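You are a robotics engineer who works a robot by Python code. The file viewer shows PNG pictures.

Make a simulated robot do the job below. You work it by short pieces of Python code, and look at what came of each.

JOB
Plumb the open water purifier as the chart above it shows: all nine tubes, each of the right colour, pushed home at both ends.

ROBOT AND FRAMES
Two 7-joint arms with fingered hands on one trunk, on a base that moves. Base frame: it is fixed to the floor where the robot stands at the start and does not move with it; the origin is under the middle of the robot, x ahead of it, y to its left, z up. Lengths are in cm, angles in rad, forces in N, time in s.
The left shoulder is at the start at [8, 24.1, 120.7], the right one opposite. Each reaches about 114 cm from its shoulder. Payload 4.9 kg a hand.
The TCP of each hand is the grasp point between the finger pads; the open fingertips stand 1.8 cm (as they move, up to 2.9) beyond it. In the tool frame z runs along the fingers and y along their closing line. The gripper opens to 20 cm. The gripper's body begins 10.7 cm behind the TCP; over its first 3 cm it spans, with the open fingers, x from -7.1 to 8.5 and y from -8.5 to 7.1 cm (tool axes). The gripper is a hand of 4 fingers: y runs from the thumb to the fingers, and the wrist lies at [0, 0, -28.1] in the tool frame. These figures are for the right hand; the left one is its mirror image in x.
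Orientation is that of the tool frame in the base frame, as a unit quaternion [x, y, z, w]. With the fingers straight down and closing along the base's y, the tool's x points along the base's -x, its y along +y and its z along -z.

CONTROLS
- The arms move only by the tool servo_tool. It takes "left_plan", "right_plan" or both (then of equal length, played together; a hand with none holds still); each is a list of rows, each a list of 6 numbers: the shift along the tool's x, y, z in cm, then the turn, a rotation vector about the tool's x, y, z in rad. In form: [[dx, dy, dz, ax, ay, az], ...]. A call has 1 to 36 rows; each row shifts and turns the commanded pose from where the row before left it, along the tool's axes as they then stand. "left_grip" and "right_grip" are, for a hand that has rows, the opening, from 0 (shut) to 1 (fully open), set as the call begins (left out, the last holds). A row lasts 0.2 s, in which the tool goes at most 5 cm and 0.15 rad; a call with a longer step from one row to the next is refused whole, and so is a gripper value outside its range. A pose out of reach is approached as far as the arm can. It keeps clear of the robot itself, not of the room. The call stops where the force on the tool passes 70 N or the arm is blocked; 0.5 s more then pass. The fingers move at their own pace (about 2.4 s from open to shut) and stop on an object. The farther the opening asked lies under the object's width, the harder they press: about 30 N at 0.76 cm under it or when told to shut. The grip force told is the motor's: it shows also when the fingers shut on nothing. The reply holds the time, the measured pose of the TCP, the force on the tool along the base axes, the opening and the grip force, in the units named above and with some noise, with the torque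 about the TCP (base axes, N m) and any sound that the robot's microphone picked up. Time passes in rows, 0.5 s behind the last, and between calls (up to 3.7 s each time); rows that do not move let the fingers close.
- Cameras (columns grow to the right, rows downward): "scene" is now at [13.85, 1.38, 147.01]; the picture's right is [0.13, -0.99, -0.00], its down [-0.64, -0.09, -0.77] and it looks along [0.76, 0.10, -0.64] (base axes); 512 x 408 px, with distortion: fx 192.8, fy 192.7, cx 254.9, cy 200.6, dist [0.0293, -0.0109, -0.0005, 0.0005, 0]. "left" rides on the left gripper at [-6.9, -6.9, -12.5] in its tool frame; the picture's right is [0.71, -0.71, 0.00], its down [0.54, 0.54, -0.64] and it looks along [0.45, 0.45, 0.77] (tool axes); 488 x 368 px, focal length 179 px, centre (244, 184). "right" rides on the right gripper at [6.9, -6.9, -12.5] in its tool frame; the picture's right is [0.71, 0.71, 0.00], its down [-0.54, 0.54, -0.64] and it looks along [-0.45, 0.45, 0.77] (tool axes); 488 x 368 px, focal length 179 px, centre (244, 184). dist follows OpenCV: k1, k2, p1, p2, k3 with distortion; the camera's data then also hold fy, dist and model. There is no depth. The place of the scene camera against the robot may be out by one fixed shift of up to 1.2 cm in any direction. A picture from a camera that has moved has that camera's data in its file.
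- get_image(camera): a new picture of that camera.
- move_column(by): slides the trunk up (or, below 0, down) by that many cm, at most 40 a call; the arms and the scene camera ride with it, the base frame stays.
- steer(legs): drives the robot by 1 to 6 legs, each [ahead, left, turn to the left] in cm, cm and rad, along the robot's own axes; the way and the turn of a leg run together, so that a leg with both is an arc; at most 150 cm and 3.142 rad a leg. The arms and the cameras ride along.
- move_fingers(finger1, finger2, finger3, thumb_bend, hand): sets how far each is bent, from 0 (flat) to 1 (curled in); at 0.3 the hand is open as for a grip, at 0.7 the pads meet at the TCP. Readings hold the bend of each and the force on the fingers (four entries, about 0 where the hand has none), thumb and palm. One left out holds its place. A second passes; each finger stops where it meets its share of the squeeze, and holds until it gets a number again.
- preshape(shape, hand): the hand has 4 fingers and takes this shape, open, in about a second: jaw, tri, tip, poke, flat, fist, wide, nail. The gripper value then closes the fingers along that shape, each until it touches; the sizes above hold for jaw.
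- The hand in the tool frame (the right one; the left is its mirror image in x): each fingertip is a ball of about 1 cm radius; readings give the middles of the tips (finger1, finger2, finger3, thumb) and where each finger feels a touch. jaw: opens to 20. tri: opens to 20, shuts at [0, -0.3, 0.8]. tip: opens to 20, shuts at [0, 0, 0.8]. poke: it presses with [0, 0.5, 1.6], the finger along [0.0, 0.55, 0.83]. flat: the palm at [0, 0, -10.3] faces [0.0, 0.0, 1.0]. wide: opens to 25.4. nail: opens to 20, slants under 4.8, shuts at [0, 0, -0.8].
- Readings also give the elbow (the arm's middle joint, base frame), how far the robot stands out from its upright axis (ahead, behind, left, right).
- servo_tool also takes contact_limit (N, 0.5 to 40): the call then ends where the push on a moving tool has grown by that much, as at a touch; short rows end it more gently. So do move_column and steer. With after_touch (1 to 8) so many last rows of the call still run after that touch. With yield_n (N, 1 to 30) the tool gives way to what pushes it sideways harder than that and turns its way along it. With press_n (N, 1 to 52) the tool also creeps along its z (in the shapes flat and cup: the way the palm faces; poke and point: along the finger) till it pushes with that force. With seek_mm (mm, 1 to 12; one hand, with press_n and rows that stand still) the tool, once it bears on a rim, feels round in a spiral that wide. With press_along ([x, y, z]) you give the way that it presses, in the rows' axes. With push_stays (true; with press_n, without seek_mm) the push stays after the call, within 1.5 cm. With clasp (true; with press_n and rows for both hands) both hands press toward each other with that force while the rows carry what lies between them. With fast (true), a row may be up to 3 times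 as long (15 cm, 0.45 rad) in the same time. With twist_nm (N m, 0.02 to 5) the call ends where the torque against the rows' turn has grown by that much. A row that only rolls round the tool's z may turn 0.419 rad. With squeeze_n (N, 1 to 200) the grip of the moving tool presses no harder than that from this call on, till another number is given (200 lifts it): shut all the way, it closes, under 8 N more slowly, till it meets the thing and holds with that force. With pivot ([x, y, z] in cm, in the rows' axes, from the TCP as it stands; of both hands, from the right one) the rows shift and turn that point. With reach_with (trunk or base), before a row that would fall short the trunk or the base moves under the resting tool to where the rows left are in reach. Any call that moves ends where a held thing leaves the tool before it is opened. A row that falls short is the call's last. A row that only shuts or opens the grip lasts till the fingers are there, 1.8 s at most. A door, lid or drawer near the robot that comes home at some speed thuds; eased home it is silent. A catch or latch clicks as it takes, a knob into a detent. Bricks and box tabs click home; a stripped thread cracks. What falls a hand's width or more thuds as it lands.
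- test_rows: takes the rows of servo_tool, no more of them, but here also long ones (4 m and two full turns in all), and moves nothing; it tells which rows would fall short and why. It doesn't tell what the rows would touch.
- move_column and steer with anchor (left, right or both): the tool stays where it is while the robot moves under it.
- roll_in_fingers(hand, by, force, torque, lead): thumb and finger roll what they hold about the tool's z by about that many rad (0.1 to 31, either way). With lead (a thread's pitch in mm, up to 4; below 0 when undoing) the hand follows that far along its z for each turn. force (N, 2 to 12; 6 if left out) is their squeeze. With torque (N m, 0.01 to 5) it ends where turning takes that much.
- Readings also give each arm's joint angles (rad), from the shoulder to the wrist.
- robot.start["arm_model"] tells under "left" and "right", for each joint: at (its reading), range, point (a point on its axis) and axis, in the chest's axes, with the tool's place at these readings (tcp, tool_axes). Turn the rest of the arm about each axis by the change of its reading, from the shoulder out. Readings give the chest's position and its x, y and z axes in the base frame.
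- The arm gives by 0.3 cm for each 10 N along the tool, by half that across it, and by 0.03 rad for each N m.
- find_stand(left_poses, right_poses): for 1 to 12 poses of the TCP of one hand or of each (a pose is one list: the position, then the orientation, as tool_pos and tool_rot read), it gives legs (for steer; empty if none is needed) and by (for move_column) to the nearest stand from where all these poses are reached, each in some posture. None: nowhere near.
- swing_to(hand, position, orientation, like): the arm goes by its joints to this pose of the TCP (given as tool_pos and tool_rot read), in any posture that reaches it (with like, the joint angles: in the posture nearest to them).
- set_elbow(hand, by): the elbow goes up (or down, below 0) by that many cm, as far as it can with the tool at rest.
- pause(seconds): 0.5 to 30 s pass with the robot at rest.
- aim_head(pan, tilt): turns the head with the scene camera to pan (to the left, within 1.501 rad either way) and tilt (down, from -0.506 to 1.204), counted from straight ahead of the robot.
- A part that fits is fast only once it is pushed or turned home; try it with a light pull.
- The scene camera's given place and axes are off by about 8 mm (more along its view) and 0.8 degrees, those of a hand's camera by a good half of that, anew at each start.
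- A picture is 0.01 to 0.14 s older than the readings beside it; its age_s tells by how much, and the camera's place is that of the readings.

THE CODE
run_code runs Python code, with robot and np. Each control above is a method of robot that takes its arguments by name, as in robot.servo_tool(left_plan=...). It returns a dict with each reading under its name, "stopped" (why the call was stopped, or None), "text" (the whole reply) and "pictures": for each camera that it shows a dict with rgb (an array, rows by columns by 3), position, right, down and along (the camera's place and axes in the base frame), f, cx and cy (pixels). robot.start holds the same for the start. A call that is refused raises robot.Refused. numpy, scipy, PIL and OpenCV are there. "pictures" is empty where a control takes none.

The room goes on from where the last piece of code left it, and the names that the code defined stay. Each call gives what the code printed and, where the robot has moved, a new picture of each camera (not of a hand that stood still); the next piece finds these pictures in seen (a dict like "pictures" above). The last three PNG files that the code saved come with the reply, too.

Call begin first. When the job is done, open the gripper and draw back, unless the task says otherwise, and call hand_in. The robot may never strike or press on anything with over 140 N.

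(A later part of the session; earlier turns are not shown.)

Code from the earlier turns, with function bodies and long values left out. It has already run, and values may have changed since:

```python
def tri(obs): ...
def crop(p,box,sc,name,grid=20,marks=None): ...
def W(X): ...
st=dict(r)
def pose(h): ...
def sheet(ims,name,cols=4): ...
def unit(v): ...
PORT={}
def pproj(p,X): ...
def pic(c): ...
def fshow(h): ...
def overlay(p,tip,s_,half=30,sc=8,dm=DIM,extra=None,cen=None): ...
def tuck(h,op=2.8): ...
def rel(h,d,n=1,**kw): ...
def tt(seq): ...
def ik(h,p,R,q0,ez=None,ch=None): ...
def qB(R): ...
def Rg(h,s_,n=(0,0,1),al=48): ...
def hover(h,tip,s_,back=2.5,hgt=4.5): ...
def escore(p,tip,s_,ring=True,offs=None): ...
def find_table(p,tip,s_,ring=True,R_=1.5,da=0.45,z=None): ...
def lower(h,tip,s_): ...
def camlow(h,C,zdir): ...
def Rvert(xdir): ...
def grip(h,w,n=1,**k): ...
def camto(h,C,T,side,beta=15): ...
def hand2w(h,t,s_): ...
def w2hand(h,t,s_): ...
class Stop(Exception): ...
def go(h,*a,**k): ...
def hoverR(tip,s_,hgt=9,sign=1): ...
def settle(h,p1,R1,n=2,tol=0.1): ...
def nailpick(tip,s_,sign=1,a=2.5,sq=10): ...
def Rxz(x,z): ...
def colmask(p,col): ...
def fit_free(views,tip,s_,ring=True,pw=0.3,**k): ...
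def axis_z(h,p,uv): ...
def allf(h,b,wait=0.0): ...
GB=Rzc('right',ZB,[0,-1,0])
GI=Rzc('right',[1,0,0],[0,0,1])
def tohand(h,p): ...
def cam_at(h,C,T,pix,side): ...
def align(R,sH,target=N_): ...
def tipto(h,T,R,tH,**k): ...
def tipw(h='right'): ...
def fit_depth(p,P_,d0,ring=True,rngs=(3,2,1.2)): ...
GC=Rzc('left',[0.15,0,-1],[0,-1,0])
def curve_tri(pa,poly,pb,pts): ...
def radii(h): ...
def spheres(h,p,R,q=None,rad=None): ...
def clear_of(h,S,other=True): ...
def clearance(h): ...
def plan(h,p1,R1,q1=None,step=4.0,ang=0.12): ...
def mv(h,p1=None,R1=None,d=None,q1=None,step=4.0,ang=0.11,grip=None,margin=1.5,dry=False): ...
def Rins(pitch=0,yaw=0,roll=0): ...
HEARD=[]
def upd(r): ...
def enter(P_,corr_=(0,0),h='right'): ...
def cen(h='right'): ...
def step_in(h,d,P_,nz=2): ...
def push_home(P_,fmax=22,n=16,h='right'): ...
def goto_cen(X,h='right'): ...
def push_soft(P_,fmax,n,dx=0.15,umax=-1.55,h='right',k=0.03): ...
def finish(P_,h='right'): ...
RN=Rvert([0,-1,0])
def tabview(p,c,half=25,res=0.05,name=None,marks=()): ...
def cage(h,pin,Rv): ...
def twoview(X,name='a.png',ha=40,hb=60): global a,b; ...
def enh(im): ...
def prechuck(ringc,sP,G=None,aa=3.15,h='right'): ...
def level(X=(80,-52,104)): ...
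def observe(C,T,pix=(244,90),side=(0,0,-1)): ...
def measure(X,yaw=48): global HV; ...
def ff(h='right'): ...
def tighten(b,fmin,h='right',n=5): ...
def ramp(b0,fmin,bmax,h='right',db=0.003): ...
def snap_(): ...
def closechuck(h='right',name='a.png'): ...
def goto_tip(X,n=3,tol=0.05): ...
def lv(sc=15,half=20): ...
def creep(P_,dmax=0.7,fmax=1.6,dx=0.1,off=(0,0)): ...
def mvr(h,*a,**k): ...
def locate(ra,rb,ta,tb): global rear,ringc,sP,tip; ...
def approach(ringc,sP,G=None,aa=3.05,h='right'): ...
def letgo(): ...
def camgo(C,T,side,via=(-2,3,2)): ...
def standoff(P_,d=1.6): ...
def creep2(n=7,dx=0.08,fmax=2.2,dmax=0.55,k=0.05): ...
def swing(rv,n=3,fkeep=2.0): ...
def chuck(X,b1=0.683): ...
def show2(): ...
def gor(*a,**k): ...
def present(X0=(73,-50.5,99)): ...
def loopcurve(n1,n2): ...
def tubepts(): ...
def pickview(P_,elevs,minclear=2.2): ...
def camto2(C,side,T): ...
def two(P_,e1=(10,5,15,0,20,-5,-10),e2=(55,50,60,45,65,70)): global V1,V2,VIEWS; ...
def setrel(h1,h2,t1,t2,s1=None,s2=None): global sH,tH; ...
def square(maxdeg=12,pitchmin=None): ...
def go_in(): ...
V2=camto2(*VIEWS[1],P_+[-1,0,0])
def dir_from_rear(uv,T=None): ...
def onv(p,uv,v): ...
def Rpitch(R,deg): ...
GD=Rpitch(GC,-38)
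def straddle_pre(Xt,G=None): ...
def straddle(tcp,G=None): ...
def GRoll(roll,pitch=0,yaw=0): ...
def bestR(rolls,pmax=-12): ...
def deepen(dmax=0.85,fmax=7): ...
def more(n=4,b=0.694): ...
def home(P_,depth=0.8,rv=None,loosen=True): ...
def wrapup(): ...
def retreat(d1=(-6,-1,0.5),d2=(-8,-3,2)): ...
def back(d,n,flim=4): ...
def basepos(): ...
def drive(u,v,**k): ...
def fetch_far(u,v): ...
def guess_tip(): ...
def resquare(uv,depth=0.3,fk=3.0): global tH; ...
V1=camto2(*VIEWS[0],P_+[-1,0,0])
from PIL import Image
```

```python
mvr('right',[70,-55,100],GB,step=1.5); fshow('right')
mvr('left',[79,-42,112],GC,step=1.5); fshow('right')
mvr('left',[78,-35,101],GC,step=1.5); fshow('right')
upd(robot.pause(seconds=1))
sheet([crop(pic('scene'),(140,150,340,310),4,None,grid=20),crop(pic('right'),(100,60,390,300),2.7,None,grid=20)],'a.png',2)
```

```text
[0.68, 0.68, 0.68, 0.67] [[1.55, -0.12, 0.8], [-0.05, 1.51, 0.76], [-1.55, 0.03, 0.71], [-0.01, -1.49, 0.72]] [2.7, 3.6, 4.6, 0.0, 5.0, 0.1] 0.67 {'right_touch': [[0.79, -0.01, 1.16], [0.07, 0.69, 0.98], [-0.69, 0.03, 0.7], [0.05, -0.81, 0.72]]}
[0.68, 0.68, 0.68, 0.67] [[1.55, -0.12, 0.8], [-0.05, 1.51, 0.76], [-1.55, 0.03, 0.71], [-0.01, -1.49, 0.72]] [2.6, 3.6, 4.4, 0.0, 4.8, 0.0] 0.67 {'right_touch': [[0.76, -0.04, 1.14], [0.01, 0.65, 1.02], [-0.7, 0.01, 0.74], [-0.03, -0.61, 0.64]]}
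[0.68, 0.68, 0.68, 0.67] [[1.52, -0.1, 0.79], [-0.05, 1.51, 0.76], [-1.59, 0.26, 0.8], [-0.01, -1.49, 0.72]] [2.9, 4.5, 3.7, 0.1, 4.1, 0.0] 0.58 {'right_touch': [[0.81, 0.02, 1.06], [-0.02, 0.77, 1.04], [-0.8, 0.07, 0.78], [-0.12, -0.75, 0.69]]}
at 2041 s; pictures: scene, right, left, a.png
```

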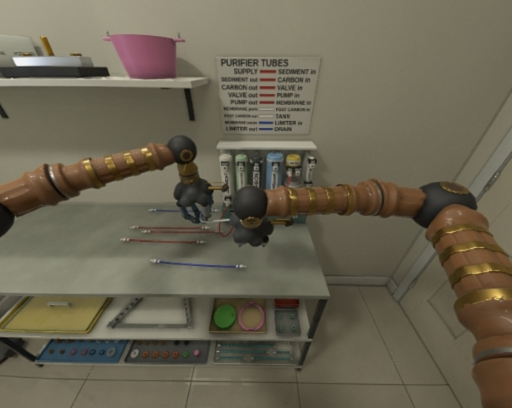

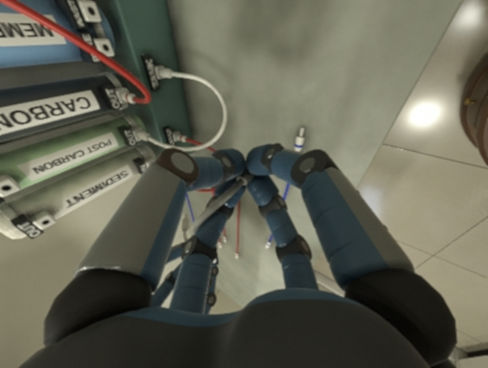

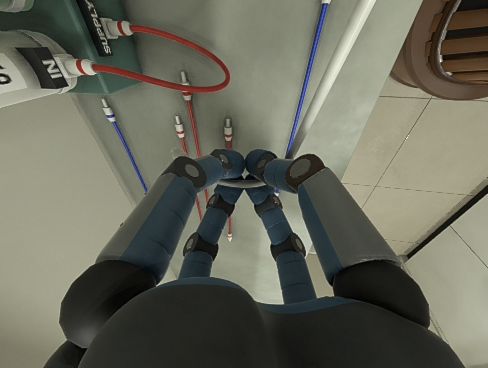

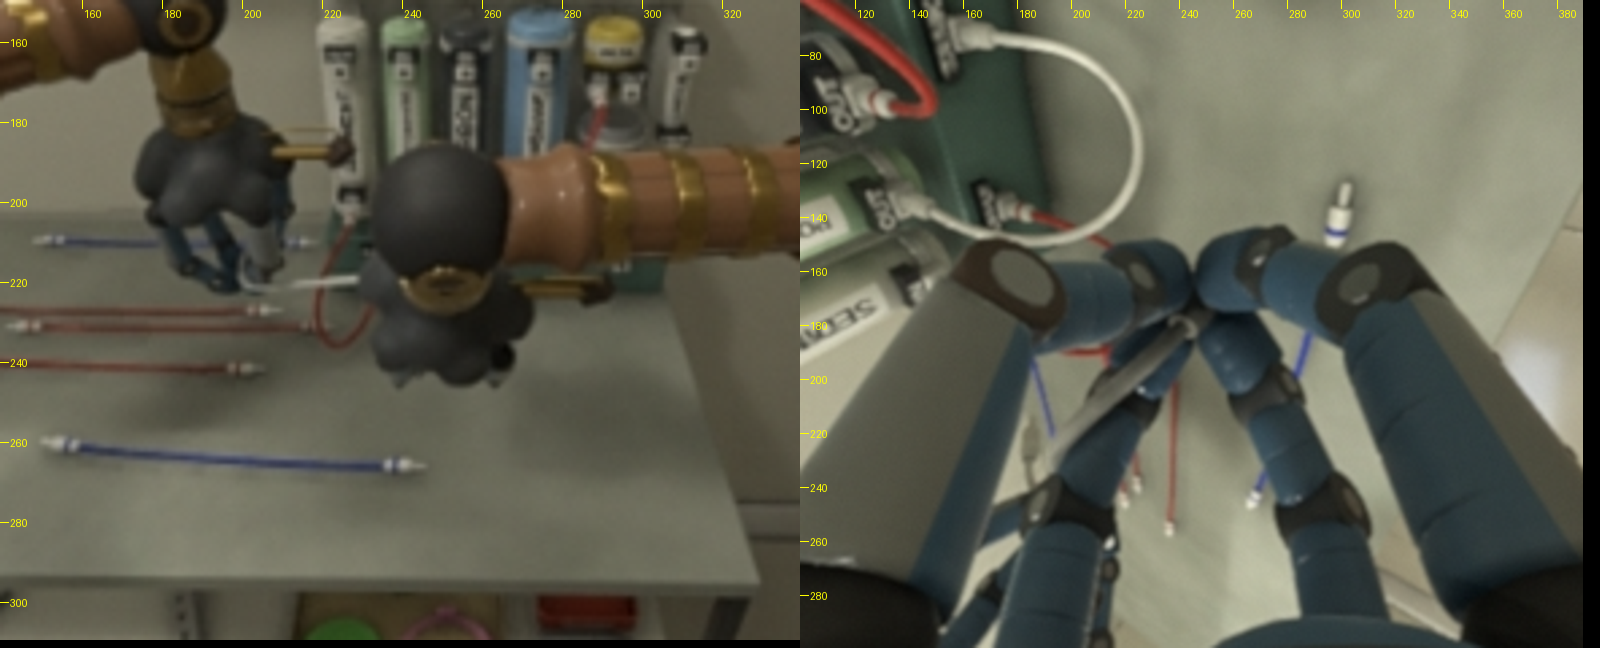

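```python
i0=snap_()
mvr('left',[78,-35,98],GC,step=1.5)
grip('left',6,4); fshow('right')
mvr('left',d=[0,0,8],step=1.5); fshow('right')
mvr('left',[76,-34,116],RN,step=2); grip('left',1.0,4); fshow('right'); i1=snap_()
level((78,-54,112)); i2=snap_()
sheet([i0,i1,i2],'a.png',3)
```

```text
[0.68, 0.68, 0.68, 0.67] [[1.56, -0.23, 0.78], [-0.05, 1.51, 0.76], [-1.71, 0.2, 0.81], [-0.01, -1.49, 0.72]] [2.5, 3.5, 4.4, 0.0, 5.2, 0.0] 0.5 {'right_touch': [[0.82, 0.02, 1.07], [-0.07, 0.64, 0.95], [-0.85, 0.03, 0.66], [-0.09, -0.61, 0.76]]}
[0.68, 0.68, 0.68, 0.67] [[1.56, -0.23, 0.78], [-0.05, 1.51, 0.76], [-1.71, 0.2, 0.81], [-0.01, -1.49, 0.72]] [2.6, 3.4, 4.3, 0.0, 5.2, 0.1] 0.5 {'right_touch': [[0.76, 0.01, 1.12], [0.02, 0.68, 0.87], [-0.88, 0.06, 0.65], [-0.13, -0.72, 0.69]]}
[0.68, 0.68, 0.68, 0.67] [[1.56, -0.23, 0.78], [-0.05, 1.51, 0.76], [-1.71, 0.2, 0.81], [-0.01, -1.49, 0.72]] [2.5, 3.4, 4.5, 0.1, 5.3, 0.0] 0.5 {'right_touch': [[0.76, 0.03, 1.12], [0.02, 0.75, 0.98], [-0.77, 0.14, 0.64], [-0.15, -0.62, 0.75]]}
[0.67, 0.68, 0.68, 0.68] [[1.58, 0.26, 0.91], [-0.04, 1.54, 0.9], [-1.44, -0.08, 0.85], [-0.02, -1.42, 0.94]] [2.4, 1.8, 3.3, 0.0, 2.1, 0.1] 0.84 {'right_touch': [[0.86, 0.19, 1.2], [0.02, 0.64, 1.1], [-0.7, -0.03, 0.75], [0.0, -0.77, 0.87]]}
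at 2059 s; pictures: scene, right, left, a.png
```

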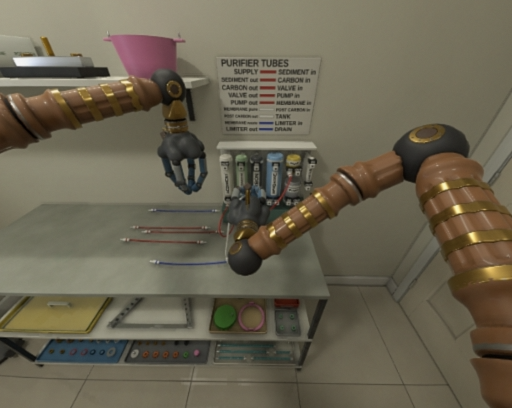

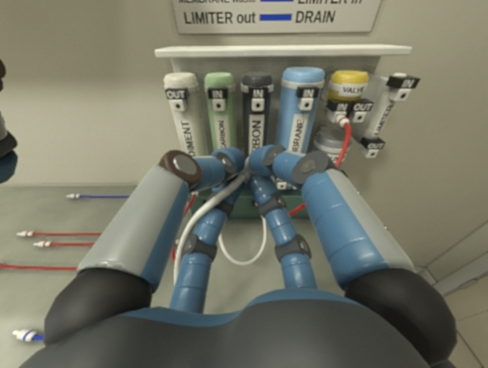

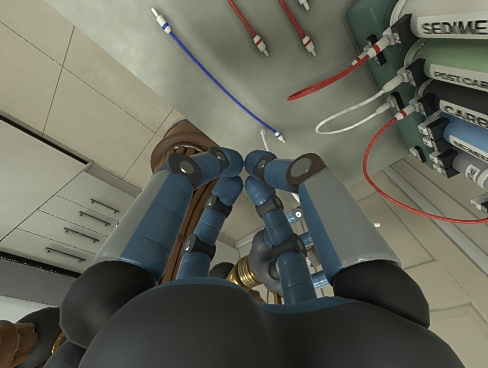

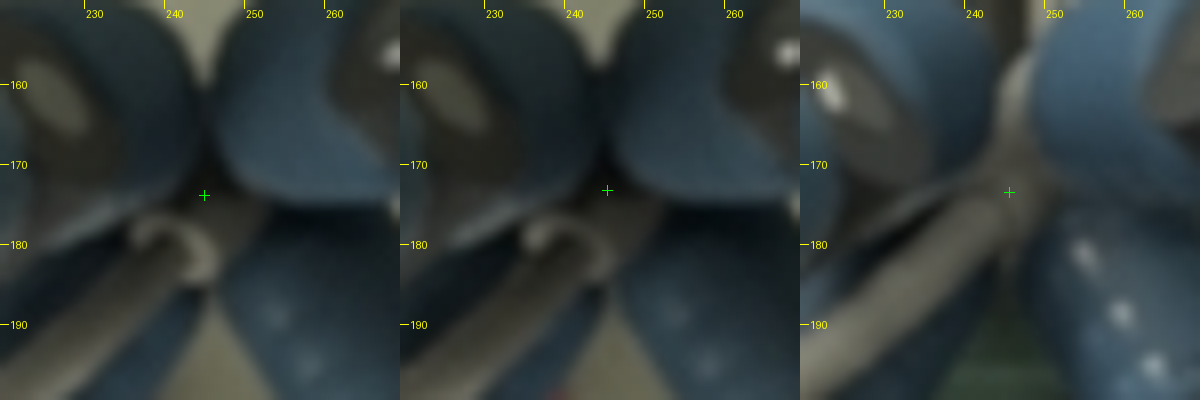

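```python
P_=np.array(PORT['pc_in']); print(ff(),radii('right'))
tH=np.array([0.3,-0.3,4.3]); sH=unit(tH-np.array([0,0,.85]))
Pq=tipw()+np.array([1.0,0,0]); Psave=P_; P_=Pq
two(Pq); P_=Psave
print(cen(),pose('right'))
```

```text
[2.4 1.8 3.3 2.1] [1.6  1.54 1.44 1.42]
view (10, 20, 26, 0, 9) [ 78.62 -44.44 121.2 ]
view (55, 20, 26, 0, 9) [ 78.62 -53.32 125.37]
[0.67, 0.68, 0.68, 0.68] [[1.58, 0.26, 0.91], [-0.04, 1.54, 0.9], [-1.44, -0.08, 0.85], [-0.04, -1.54, 0.74]] [2.5, 1.7, 3.3, 0.0, 2.1, 0.1] 0.84 {'right_touch': [[1.0, 0.24, 1.1], [0.02, 0.64, 1.09], [-0.69, -0.06, 0.81], [-0.05, -0.65, 0.93]]}
[ 78.68 -53.88 112.06] (array([ 77.83, -53.88, 112.05]), array([[-0.01,  0.  ,  1.  ],
       [-0.71, -0.7 , -0.  ],
       [ 0.7 , -0.71,  0.01]]))
at 2066 s; pictures: scene, left, a.png
```

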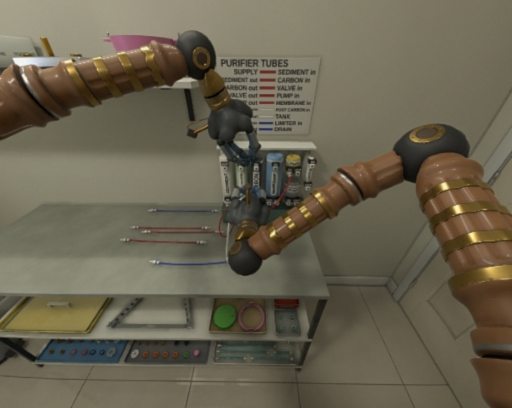

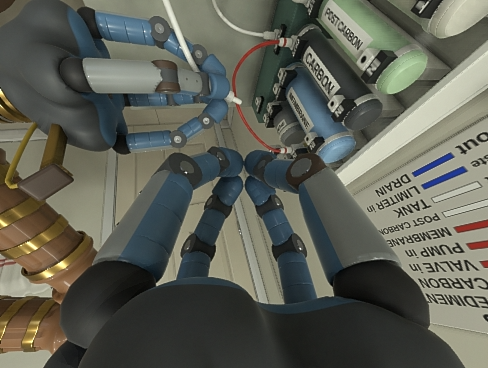

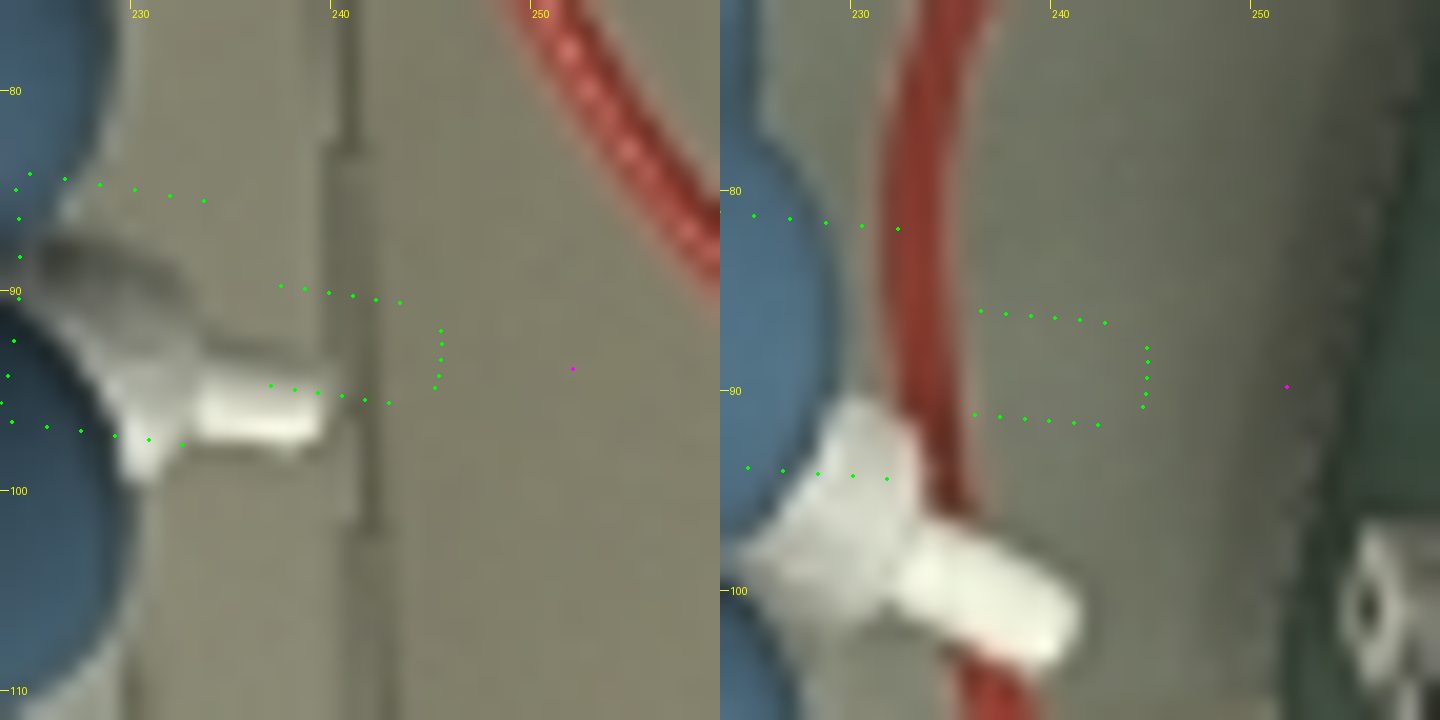

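```python
T_,e2=tri([(V1,239.3,95.3),(V2,240.6,101.5)]); S_,e3=tri([(V1,231.3,94.0),(V2,231.6,97.3)])
p,R=pose('right'); print(T_,e2,S_,e3,unit(T_-S_),np.linalg.norm(T_-S_)); print(R.T@(T_-p),R.T@unit(T_-S_), np.linalg.norm(T_-cen()), unit(T_-cen()))
tH=R.T@(T_-p); sH=unit(tH-np.array([0,0,.85]))
sheet([overlay(q,T_,unit(T_-S_),half=22,sc=16) for q in (V1,V2)],'a.png',2)
```

```text
[ 81.91 -55.73 112.44] [array([0.2, 0. ]), array([-0.2,  0. ])] [ 80.6  -55.11 112.36] [array([0., 0.]), array([-0.,  0.])] [ 0.9  -0.42  0.05] 1.4470600271681162
[1.56 1.03 4.09] [0.33 0.26 0.91] 3.744731379554991 [ 0.86 -0.49  0.1 ]
at 2066 s; pictures: a.png
```

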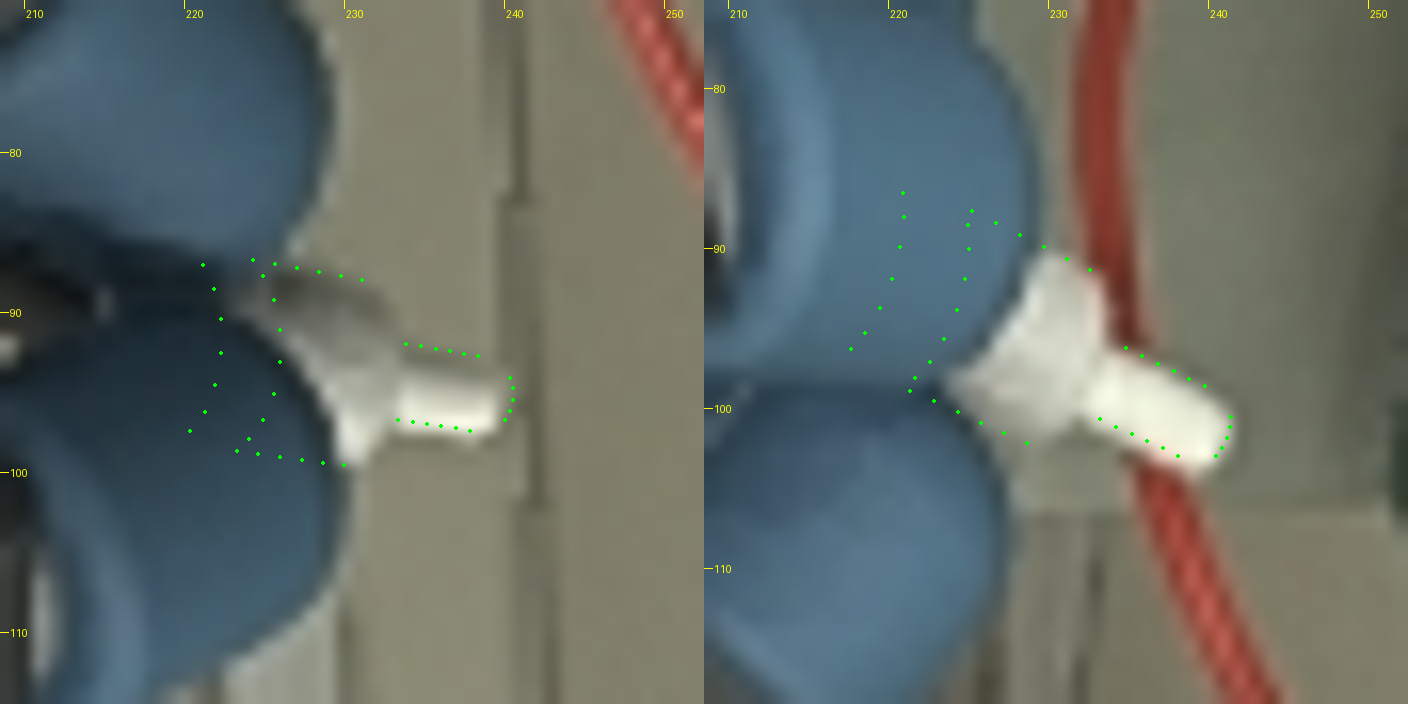

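```python
sH=unit(sH+R.T@unit(T_-S_)); print(sH)
mvr('left',[74,-36,124],pose('left')[1],step=2.5)
P_=np.array(PORT['pc_in']); GA_=Rins(0,0,0); print(GA_[:,2],GA_@sH)
standoff(P_,1.8)
two(P_)
```

```text
[0.38 0.27 0.89]
[ 0.89  0.46 -0.07] [ 1.  0. -0.]
[-1.76  0.08 -0.03] [2.4 1.8 3.  2.2]
view (10, 20, 26, 0, 9) [ 93.28 -40.05 121.21]
view (55, 24, 26, 0, 9) [ 92.55 -49.12 125.11]
[0.67, 0.68, 0.68, 0.68] [[1.58, 0.26, 0.91], [-0.04, 1.54, 0.9], [-1.44, -0.08, 0.85], [-0.04, -1.54, 0.74]] [2.4, 1.9, 3.0, 0.1, 2.2, 0.0] 0.83 {'right_touch': [[0.87, 0.16, 1.05], [0.16, 0.7, 1.11], [-0.68, -0.09, 0.87], [-0.05, -0.68, 0.87]]}
at 2082 s; pictures: scene, right, left, a.png
```

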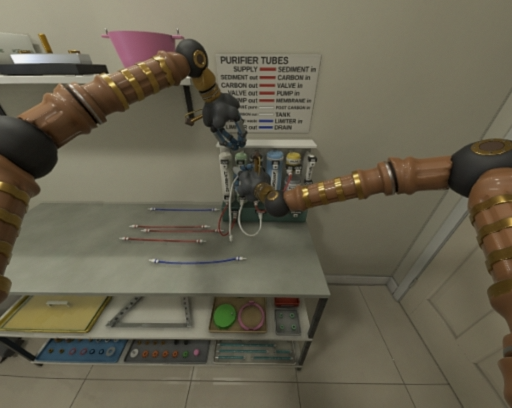

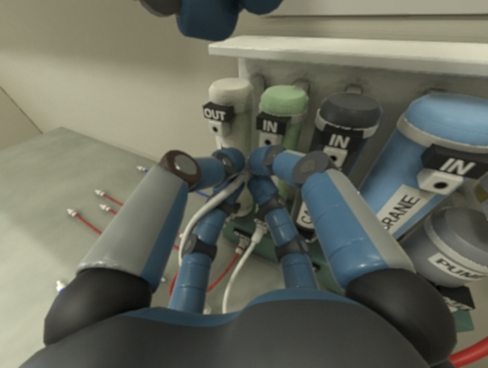

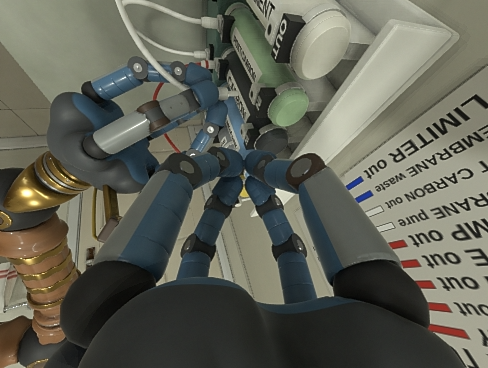

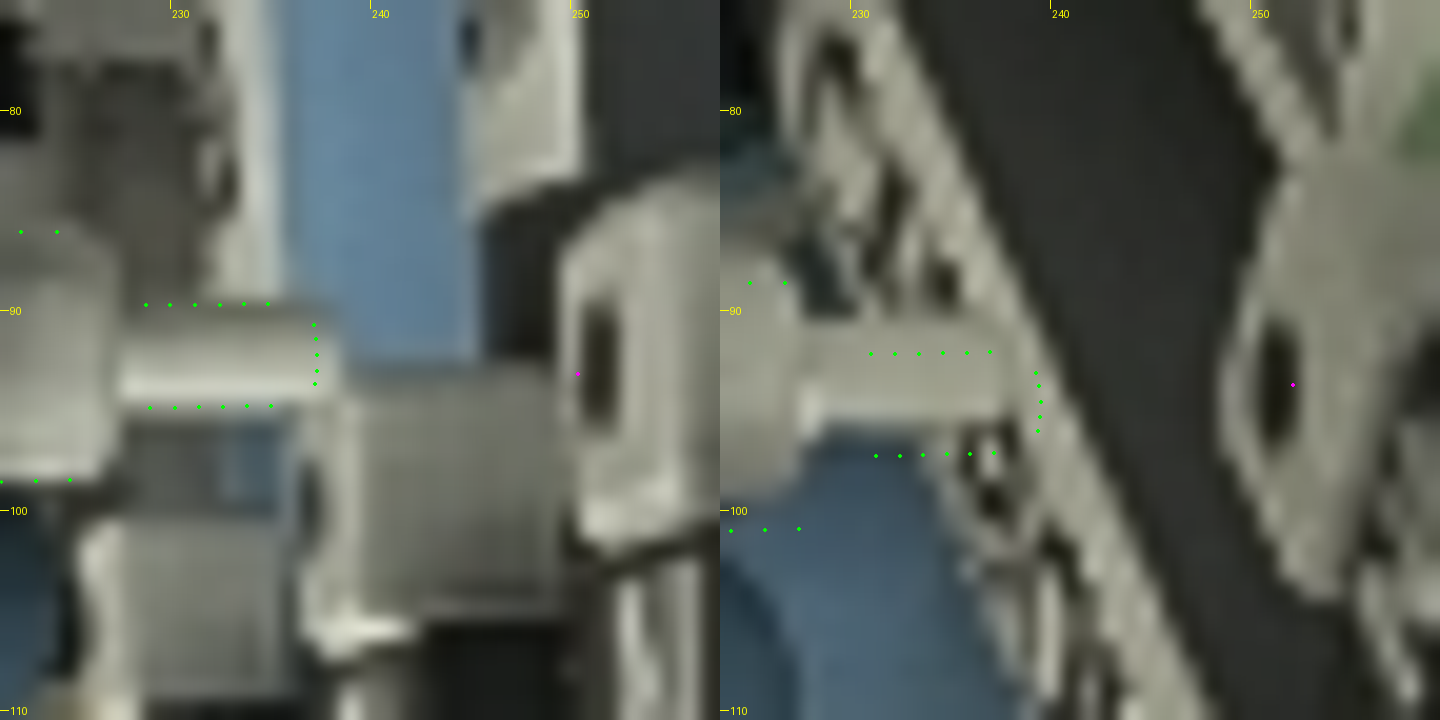

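```python
setrel((251.5,92.8),(251.35,93.5),(237.4,92.5),(237.7,93.0),(226.8,92.9),(227.0,93.2))
square(); go_in()
```

```text
hole [ 0.04 -0.01 -0.08] [array([-0.9, -0.2]), array([ 0.9, -0.1])] tip-hole [-1.92  0.08 -0.02] [array([-0.8, -0.2]), array([ 0.8, -0.1])] model [-1.77 -0.2  -0.15]
dir [ 1.   -0.02 -0.03] [array([-1.1, -0.2]), array([ 1.1, -0. ])] by centre [1.   0.04 0.05]
[1.42 0.72 4.07] [0.38 0.25 0.89] [1.   0.01 0.01]
tip [-0.45  0.25 -0.02]
[-0.43  0.1  -0.06] [-0.09  0.36 -0.1 ] [2.4 1.9 3.  2.3]
[-0.32  0.12 -0.15] [ 0.38  0.04 -0.28] [2.4 1.9 3.  2.2]
[-0.29  0.12  0.02] [-0.14  0.43 -0.06] [2.4 2.  3.  2.2]
[-0.17  0.01 -0.04] [-0.1   0.17 -0.32] [2.3 1.9 2.9 2.3]
[-0.06 -0.07  0.06] [-0.02  0.11 -0.08] [2.4 1.8 3.  2.2]
[ 0.06 -0.07  0.05] [-0.09 -0.05 -0.4 ] [2.4 1.9 3.  2.2]
[ 0.08 -0.11  0.03] [-0.4   0.05 -0.03] [2.3 1.9 3.1 2.3]
[ 0.17 -0.01 -0.03] [-0.38 -0.07 -0.29] [1.8 1.4 1.8 1.6]
[ 0.11 -0.01  0.04] [-0.8  -0.11 -0.26] [1.  0.7 0.4 1.3]
STOPPED: stopped in row 2 (right hand): the held thing left the tool; the commanded pose is now the measured one
[ 0.13 -0.02  0.05] [-0.79 -0.66 -0.4 ] [1.4 1.4 3.5 2.7]
[ 0.41 -0.04 -0.01] [-1.96 -0.5   0.51] [0.6 0.5 1.1 0.4]
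at 2096 s; pictures: scene, right, a.png
```

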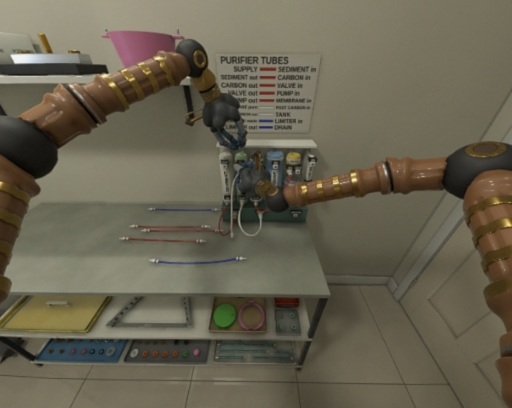

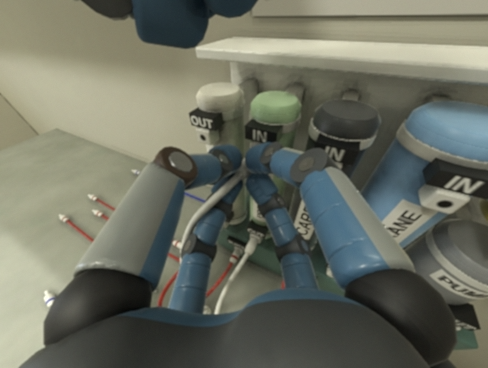

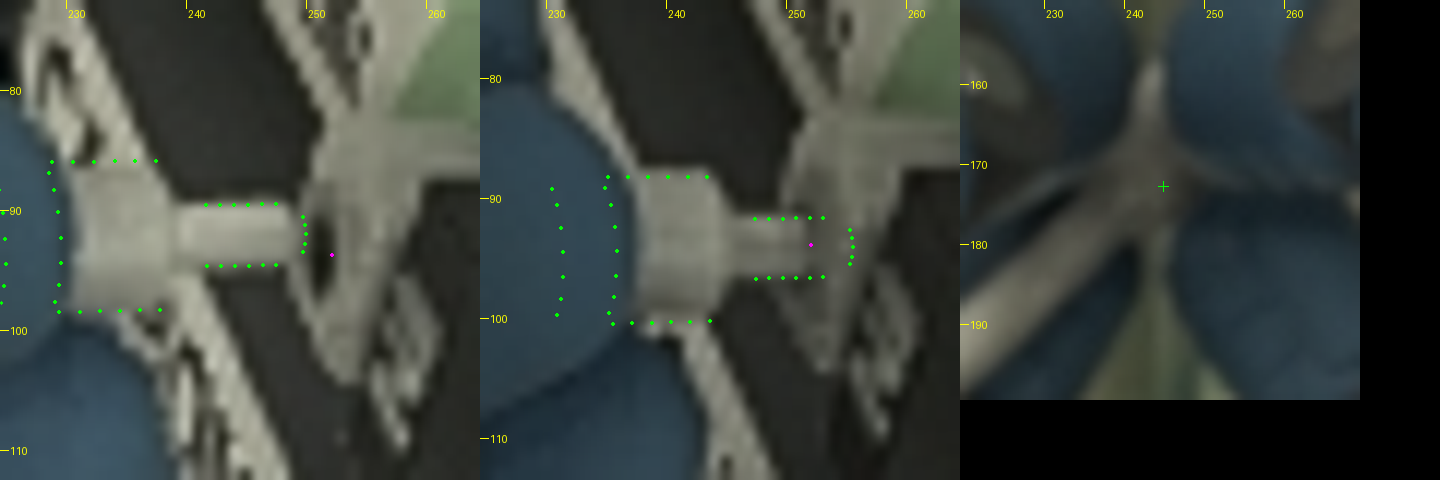

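```python
HEARD.clear(); ims=[]
for b_ in (0.692,0.70):
    allf('right',b_,0.5); print(b_,ff(),radii('right'),W(st['right_mean force']),tipw()-P_,st.get('right_touch')); ims.append(snap_())
ims.append(lv(sc=10)); sheet(ims,'a.png',3)
```

```text
0.692 [1.4 5.4 3.  5.1] [1.42 1.69 1.55 1.14] [-1.21 -0.44 -0.25] [ 0.15  0.01 -0.01] [[0.75, 0.18, 1.29], [-0.14, 0.98, 1.17], [-0.91, -0.01, 0.91], [-0.09, -0.39, 1.12]]
0.7 [12.5  7.5 13.5  7.1] [1.24 1.34 1.37 1.32] [-2.65 -1.44  0.09] [ 0.18 -0.17 -0.  ] [[0.67, -0.05, 1.14], [0.26, 0.66, 1.18], [-0.69, 0.31, 0.98], [-0.14, -0.55, 0.91]]
at 2101 s; pictures: scene, right, a.png
```

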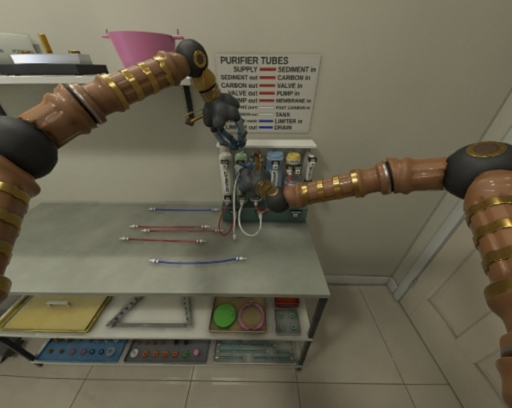

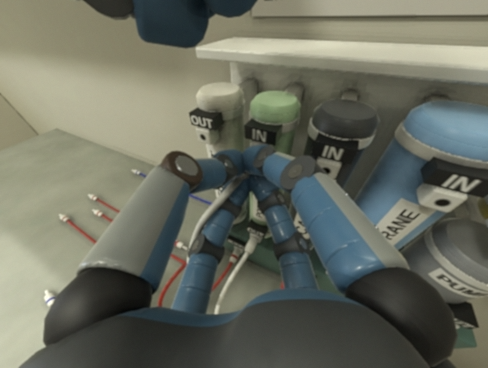

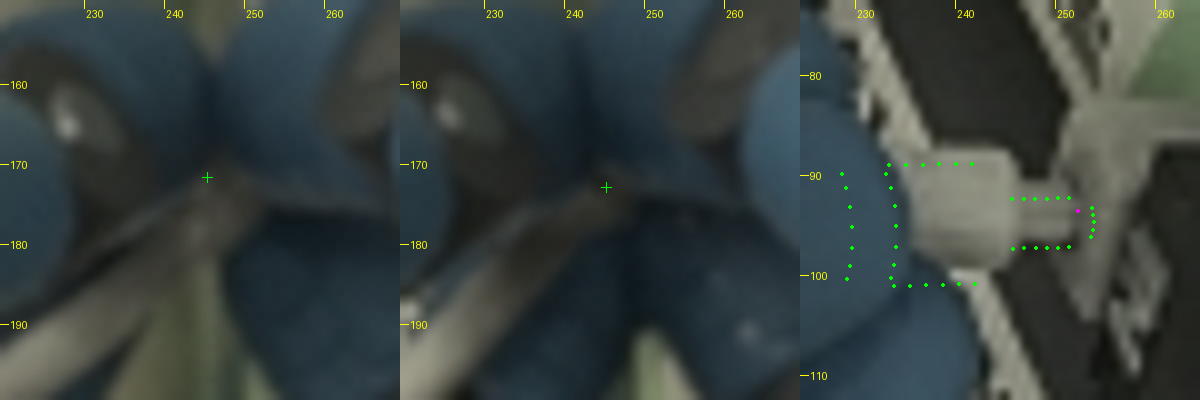

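```python
d,F=creep2(10,dx=0.12,fmax=10,dmax=9,k=0.04); print(HEARD, cen()-P_)
sheet([lv(sc=12),snap_()],'a.png',2)
```

```text
[ 0.32 -0.18 -0.05] [-4.03 -1.14  0.06] [12.6  7.7 13.5  7.4]
[ 0.44 -0.17 -0.01] [-3.88 -1.68 -0.05] [12.4  7.7 13.5  7.4]
[ 0.48 -0.17  0.01] [-6.51 -1.15  0.25] [12.9  8.1 13.9  7.9]
[ 0.56 -0.23 -0.03] [-7.54 -0.74  0.5 ] [12.3  7.9 14.   8.2]
[ 0.6  -0.21 -0.02] [-8.62 -0.79  0.26] [12.9  8.2 14.2  8.4]
[ 0.46 -0.18  0.17] [-11.14  -1.21   0.56] [13.   8.3 14.5  9. ]
[] [-3.13 -0.33 -0.02]
at 2108 s; pictures: scene, right, a.png
```

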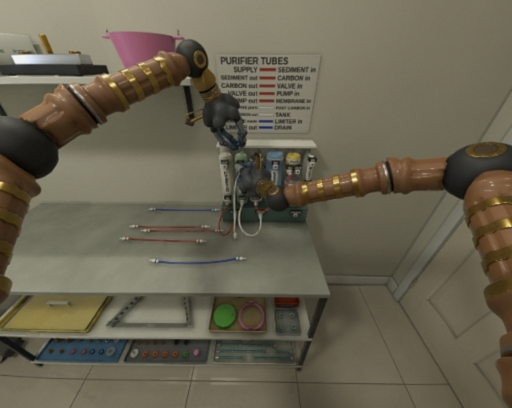

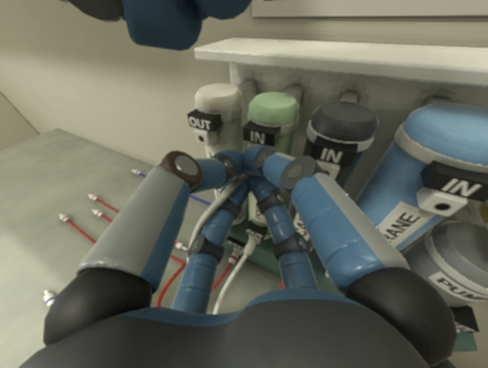

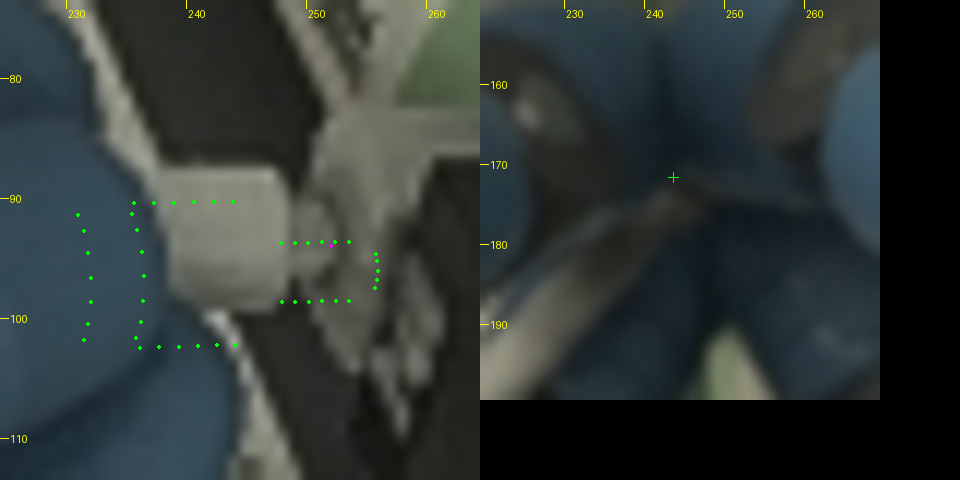

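```python
F=push_soft(P_,20,10,dx=0.15,umax=-2.1); print(HEARD)
sheet([lv(sc=12),snap_()],'a.png',2)
if HEARD: print(wrapup())
```

```text
[-2.93 -0.24 -0.19] [-12.54  -1.3    0.79] [13.0, 8.4, 14.7, 9.1]
[-2.85 -0.29 -0.19] [-13.67  -1.57   0.69] [13.1, 8.4, 15.0, 9.5]
heard snap
[-2.44 -0.48 -0.07] [-11.2    0.09   1.99] [0.1, 0.0, 8.4, 8.2]
['snap']
[-2.37 -0.37 -0.04] [-10.97  -0.36   1.92] [0.0, 12.4, 12.6, 24.3]
[-2.36 -0.38 -0.04] [-12.39   0.49   2.14] [0.1, 12.8, 12.6, 24.9]
[-2.34 -0.37 -0.03] [-15.67  -0.99   2.2 ] [0.0, 13.9, 13.1, 25.6]
[-2.37 -0.38 -0.06] [-10.19  -0.01   4.17] [0.0, 12.1, 11.8, 24.7]
[-2.4  -0.39 -0.05] [-3.19  0.7   2.43] [0.0, 11.1, 11.1, 22.1]
[-2.46 -0.44 -0.05] [-0.38  1.67  2.03] [0.1, 9.9, 10.9, 21.2]
[-2.48 -0.46 -0.03] [1.65 2.17 1.79] [0.0, 9.5, 10.9, 20.0]
[-2.5  -0.47 -0.02] [3.23 2.08 1.35] [0.1, 9.0, 10.8, 18.9]
pull 3.226642572248448 moved -0.16150341450543237
held True
fit (np.float64(9.807596561520599), np.float64(0.8))
True
at 2123 s; pictures: scene, right, a.png, b.png
```

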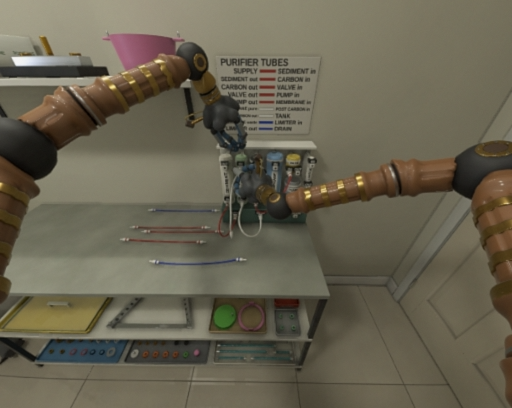

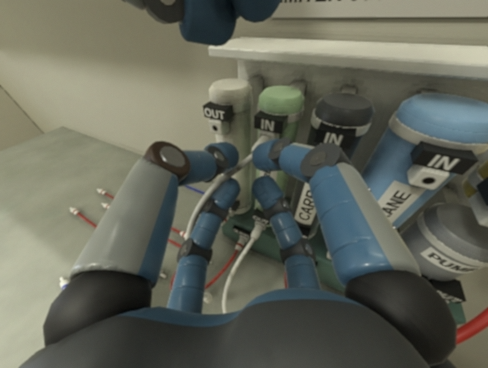

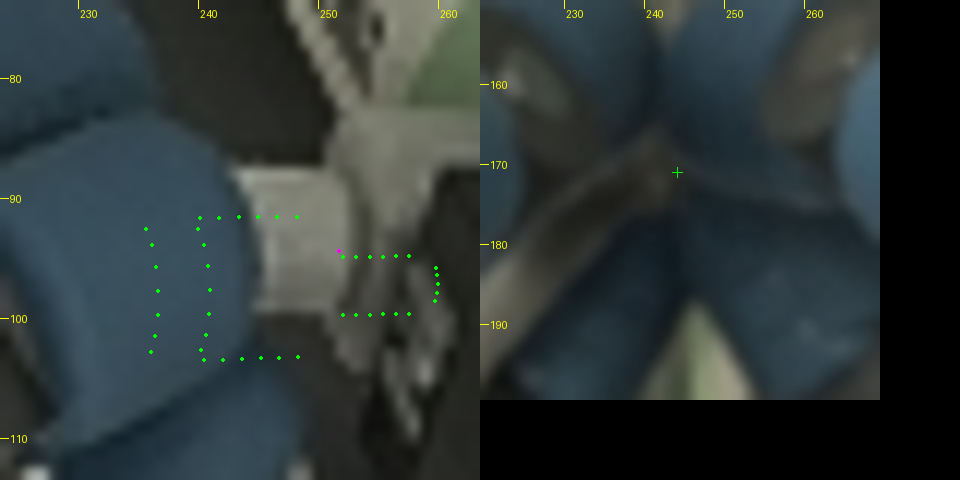

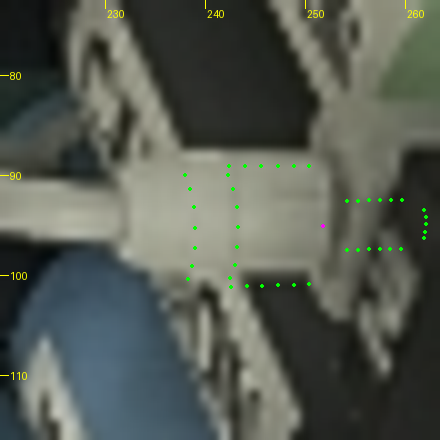

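```python
mvr('left',d=[-5,8,6]); grip('right',6,3); back([-4,-3,0],5); back([-6,-4,1],4)
mvr('right',[74,-68,108],pose('right')[1]); mvr('right',[66,-84,102],GB)
upd(robot.pause(seconds=1))
crop(pic('scene'),(160,130,340,290),5,'a.png',grid=20)
```

```text
Traceback (most recent call last):
  File "code241", line 2, in <module>
    mvr('right',[74,-68,108],pose('right')[1]); mvr('right',[66,-84,102],GB)
                                                ~~~^^^^^^^^^^^^^^^^^^^^^^^^^
  File "code135", line 4, in mvr
    try: return mv(h,*a,**k)
                ~~^^^^^^^^^^
  File "code86", line 54, in mv
    if bad or short: raise Stop(f'{h} plan refused: {bad} {short} q={q}')
                     ^^^^^^^^^^^^^^^^^^^^^^^^^^^^^^^^^^^^^^^^^^^^^^^^^^^^
Stop: right plan refused: {} right hand would fall short: row 7, 8, 10 (row 7: joint 4 at its end (1 is at the shoulder); short by 0.4 cm and 0.035 rad; another posture of the arm reaches the last pose; with reach_with the robot looks for a place from which the rows are in reach) q=[ 1.26  1.75 -1.51  2.42  1.18 -1.28 -1.08]
at 2139 s; pictures: scene, right, left
```

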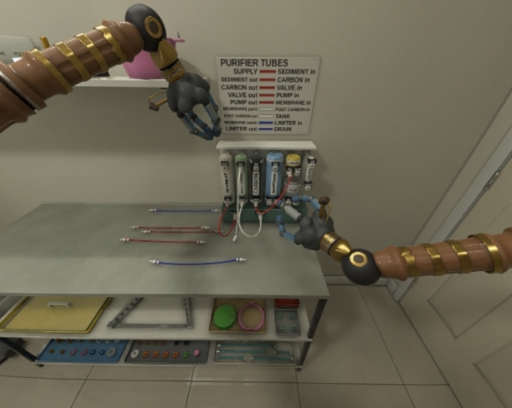

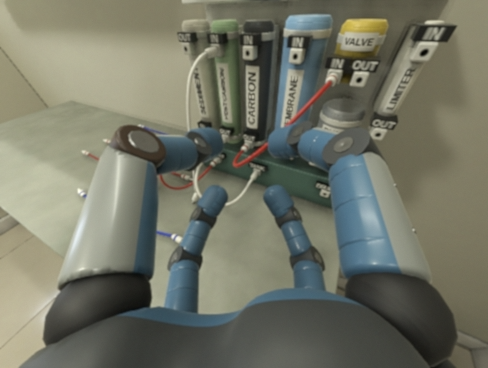

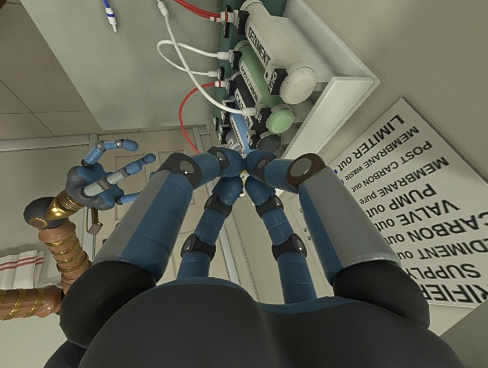

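```python
mvr('right',[72,-72,106],GI); mvr('right',[68,-76,102],GB); mvr('right',[66,-84,102],GB)
upd(robot.pause(seconds=1))
pl=pic('left'); ps=pic('scene')
sheet([crop(ps,(190,140,310,270),6,None,grid=10),crop(pl,(130,0,290,150),5,None,grid=10,marks=pproj(pl,np.array([89.3,-49.5,106.3])))],'a.png',2)
```

```text
at 2148 s; pictures: scene, right, a.png
```

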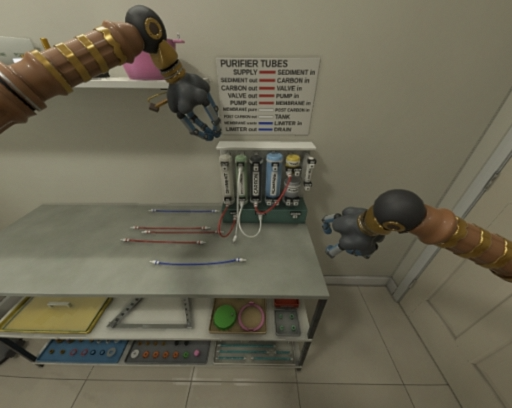

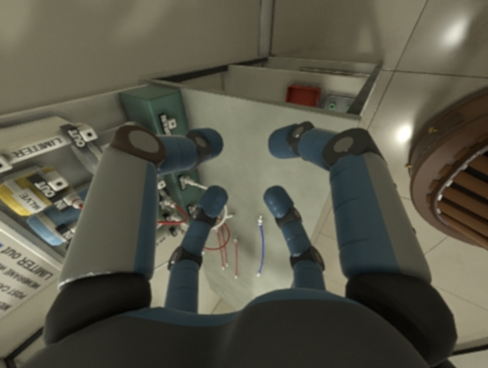

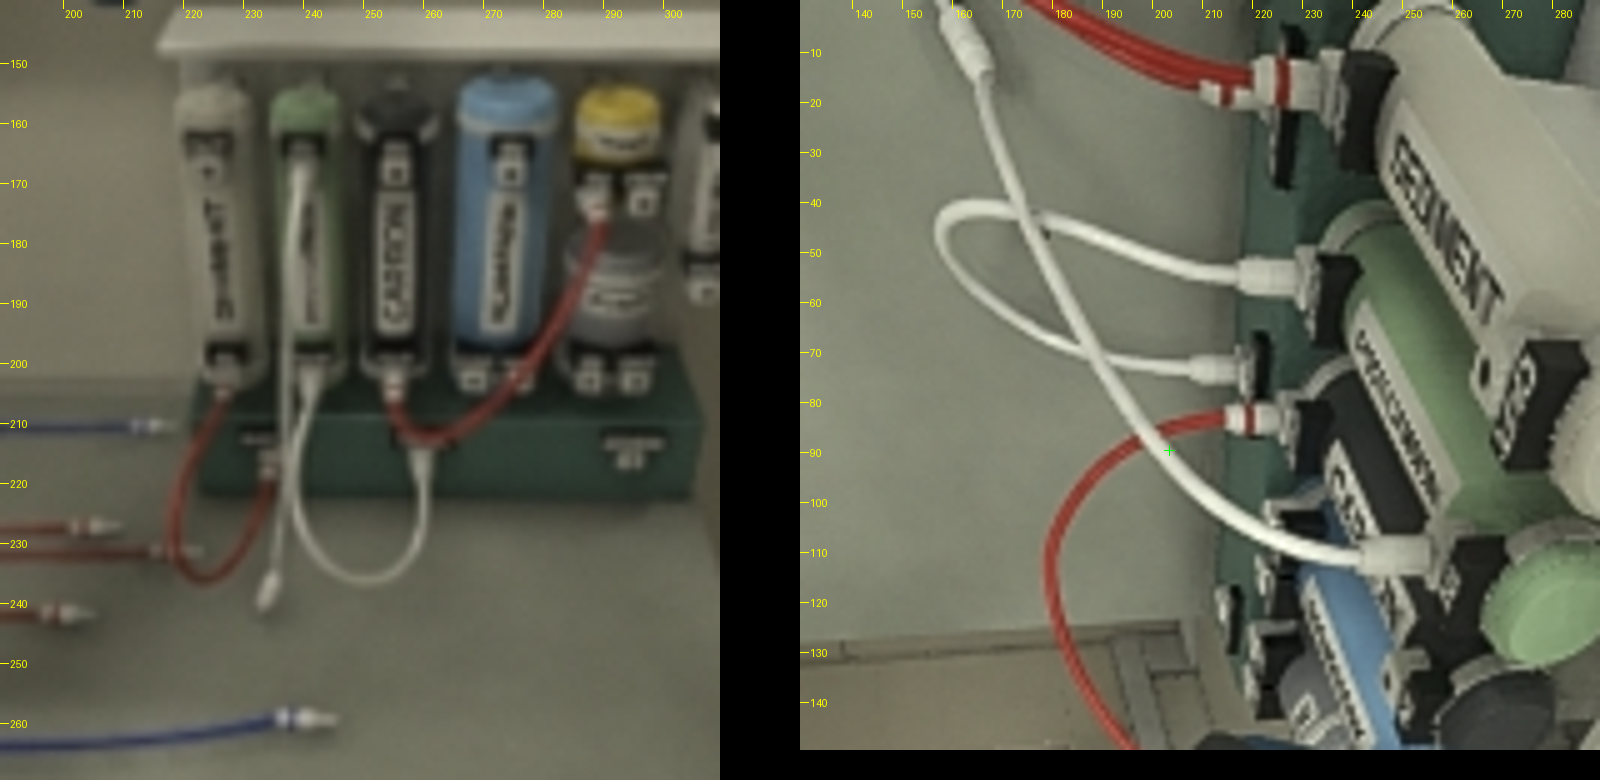

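```python
print(GD, pose('left')[0], st.get('left_joints'))
mvr('left',[74,-36,122],RN,step=3)
tcp=straddle_pre([89.3,-49.5,106.3])
```

```text
[[-0.49  0.49  0.73]
 [ 0.71  0.71  0.  ]
 [-0.51  0.51 -0.69]] [ 87.59 -41.15 130.87] None
at 2161 s; pictures: scene, left, a.png
```

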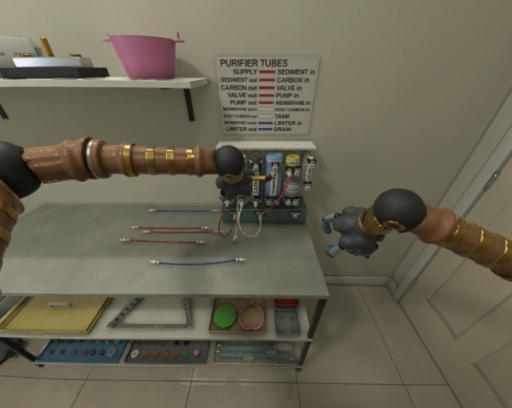

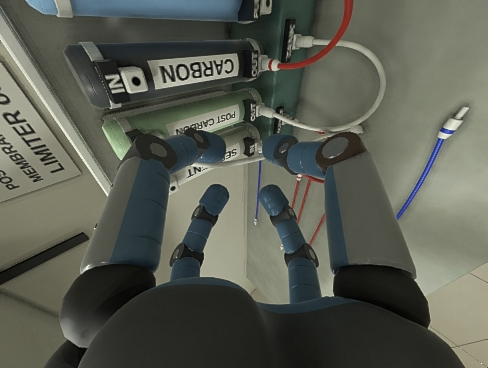

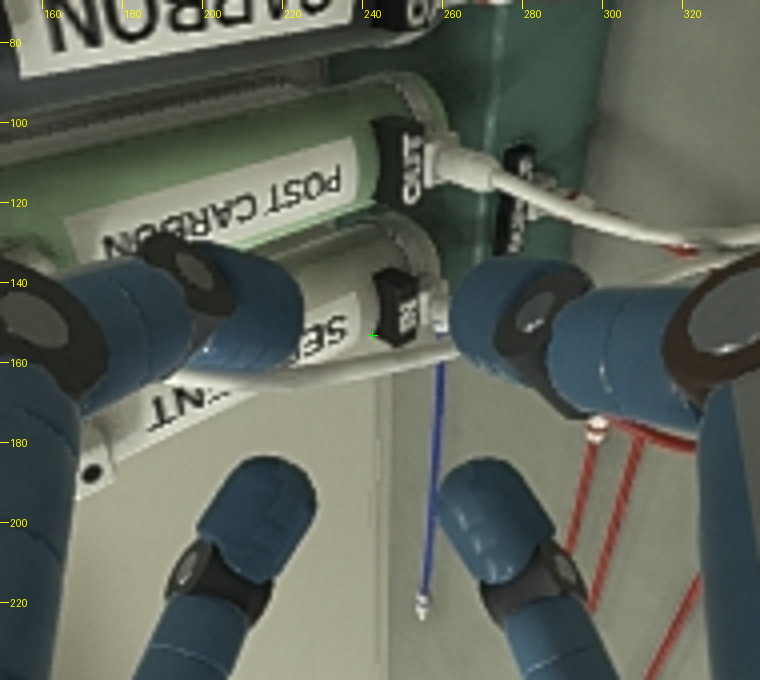

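```python
pn=pic('left')
poly=[(243,110.5),(228,108),(215,101),(203,90),(192,75),(183,58),(175,41),(167,18)]
print(curve_tri(pl,poly,pn,[(205,164),(222,164.5),(243,162),(260,158.5)]))
```

```text
[[ 90.96 -49.15 110.34]
 [ 89.85 -48.94 108.89]
 [ 88.8  -48.8  106.74]
 [ 88.12 -48.62 104.59]]
at 2161 s; pictures: none, as the robot has not moved
```

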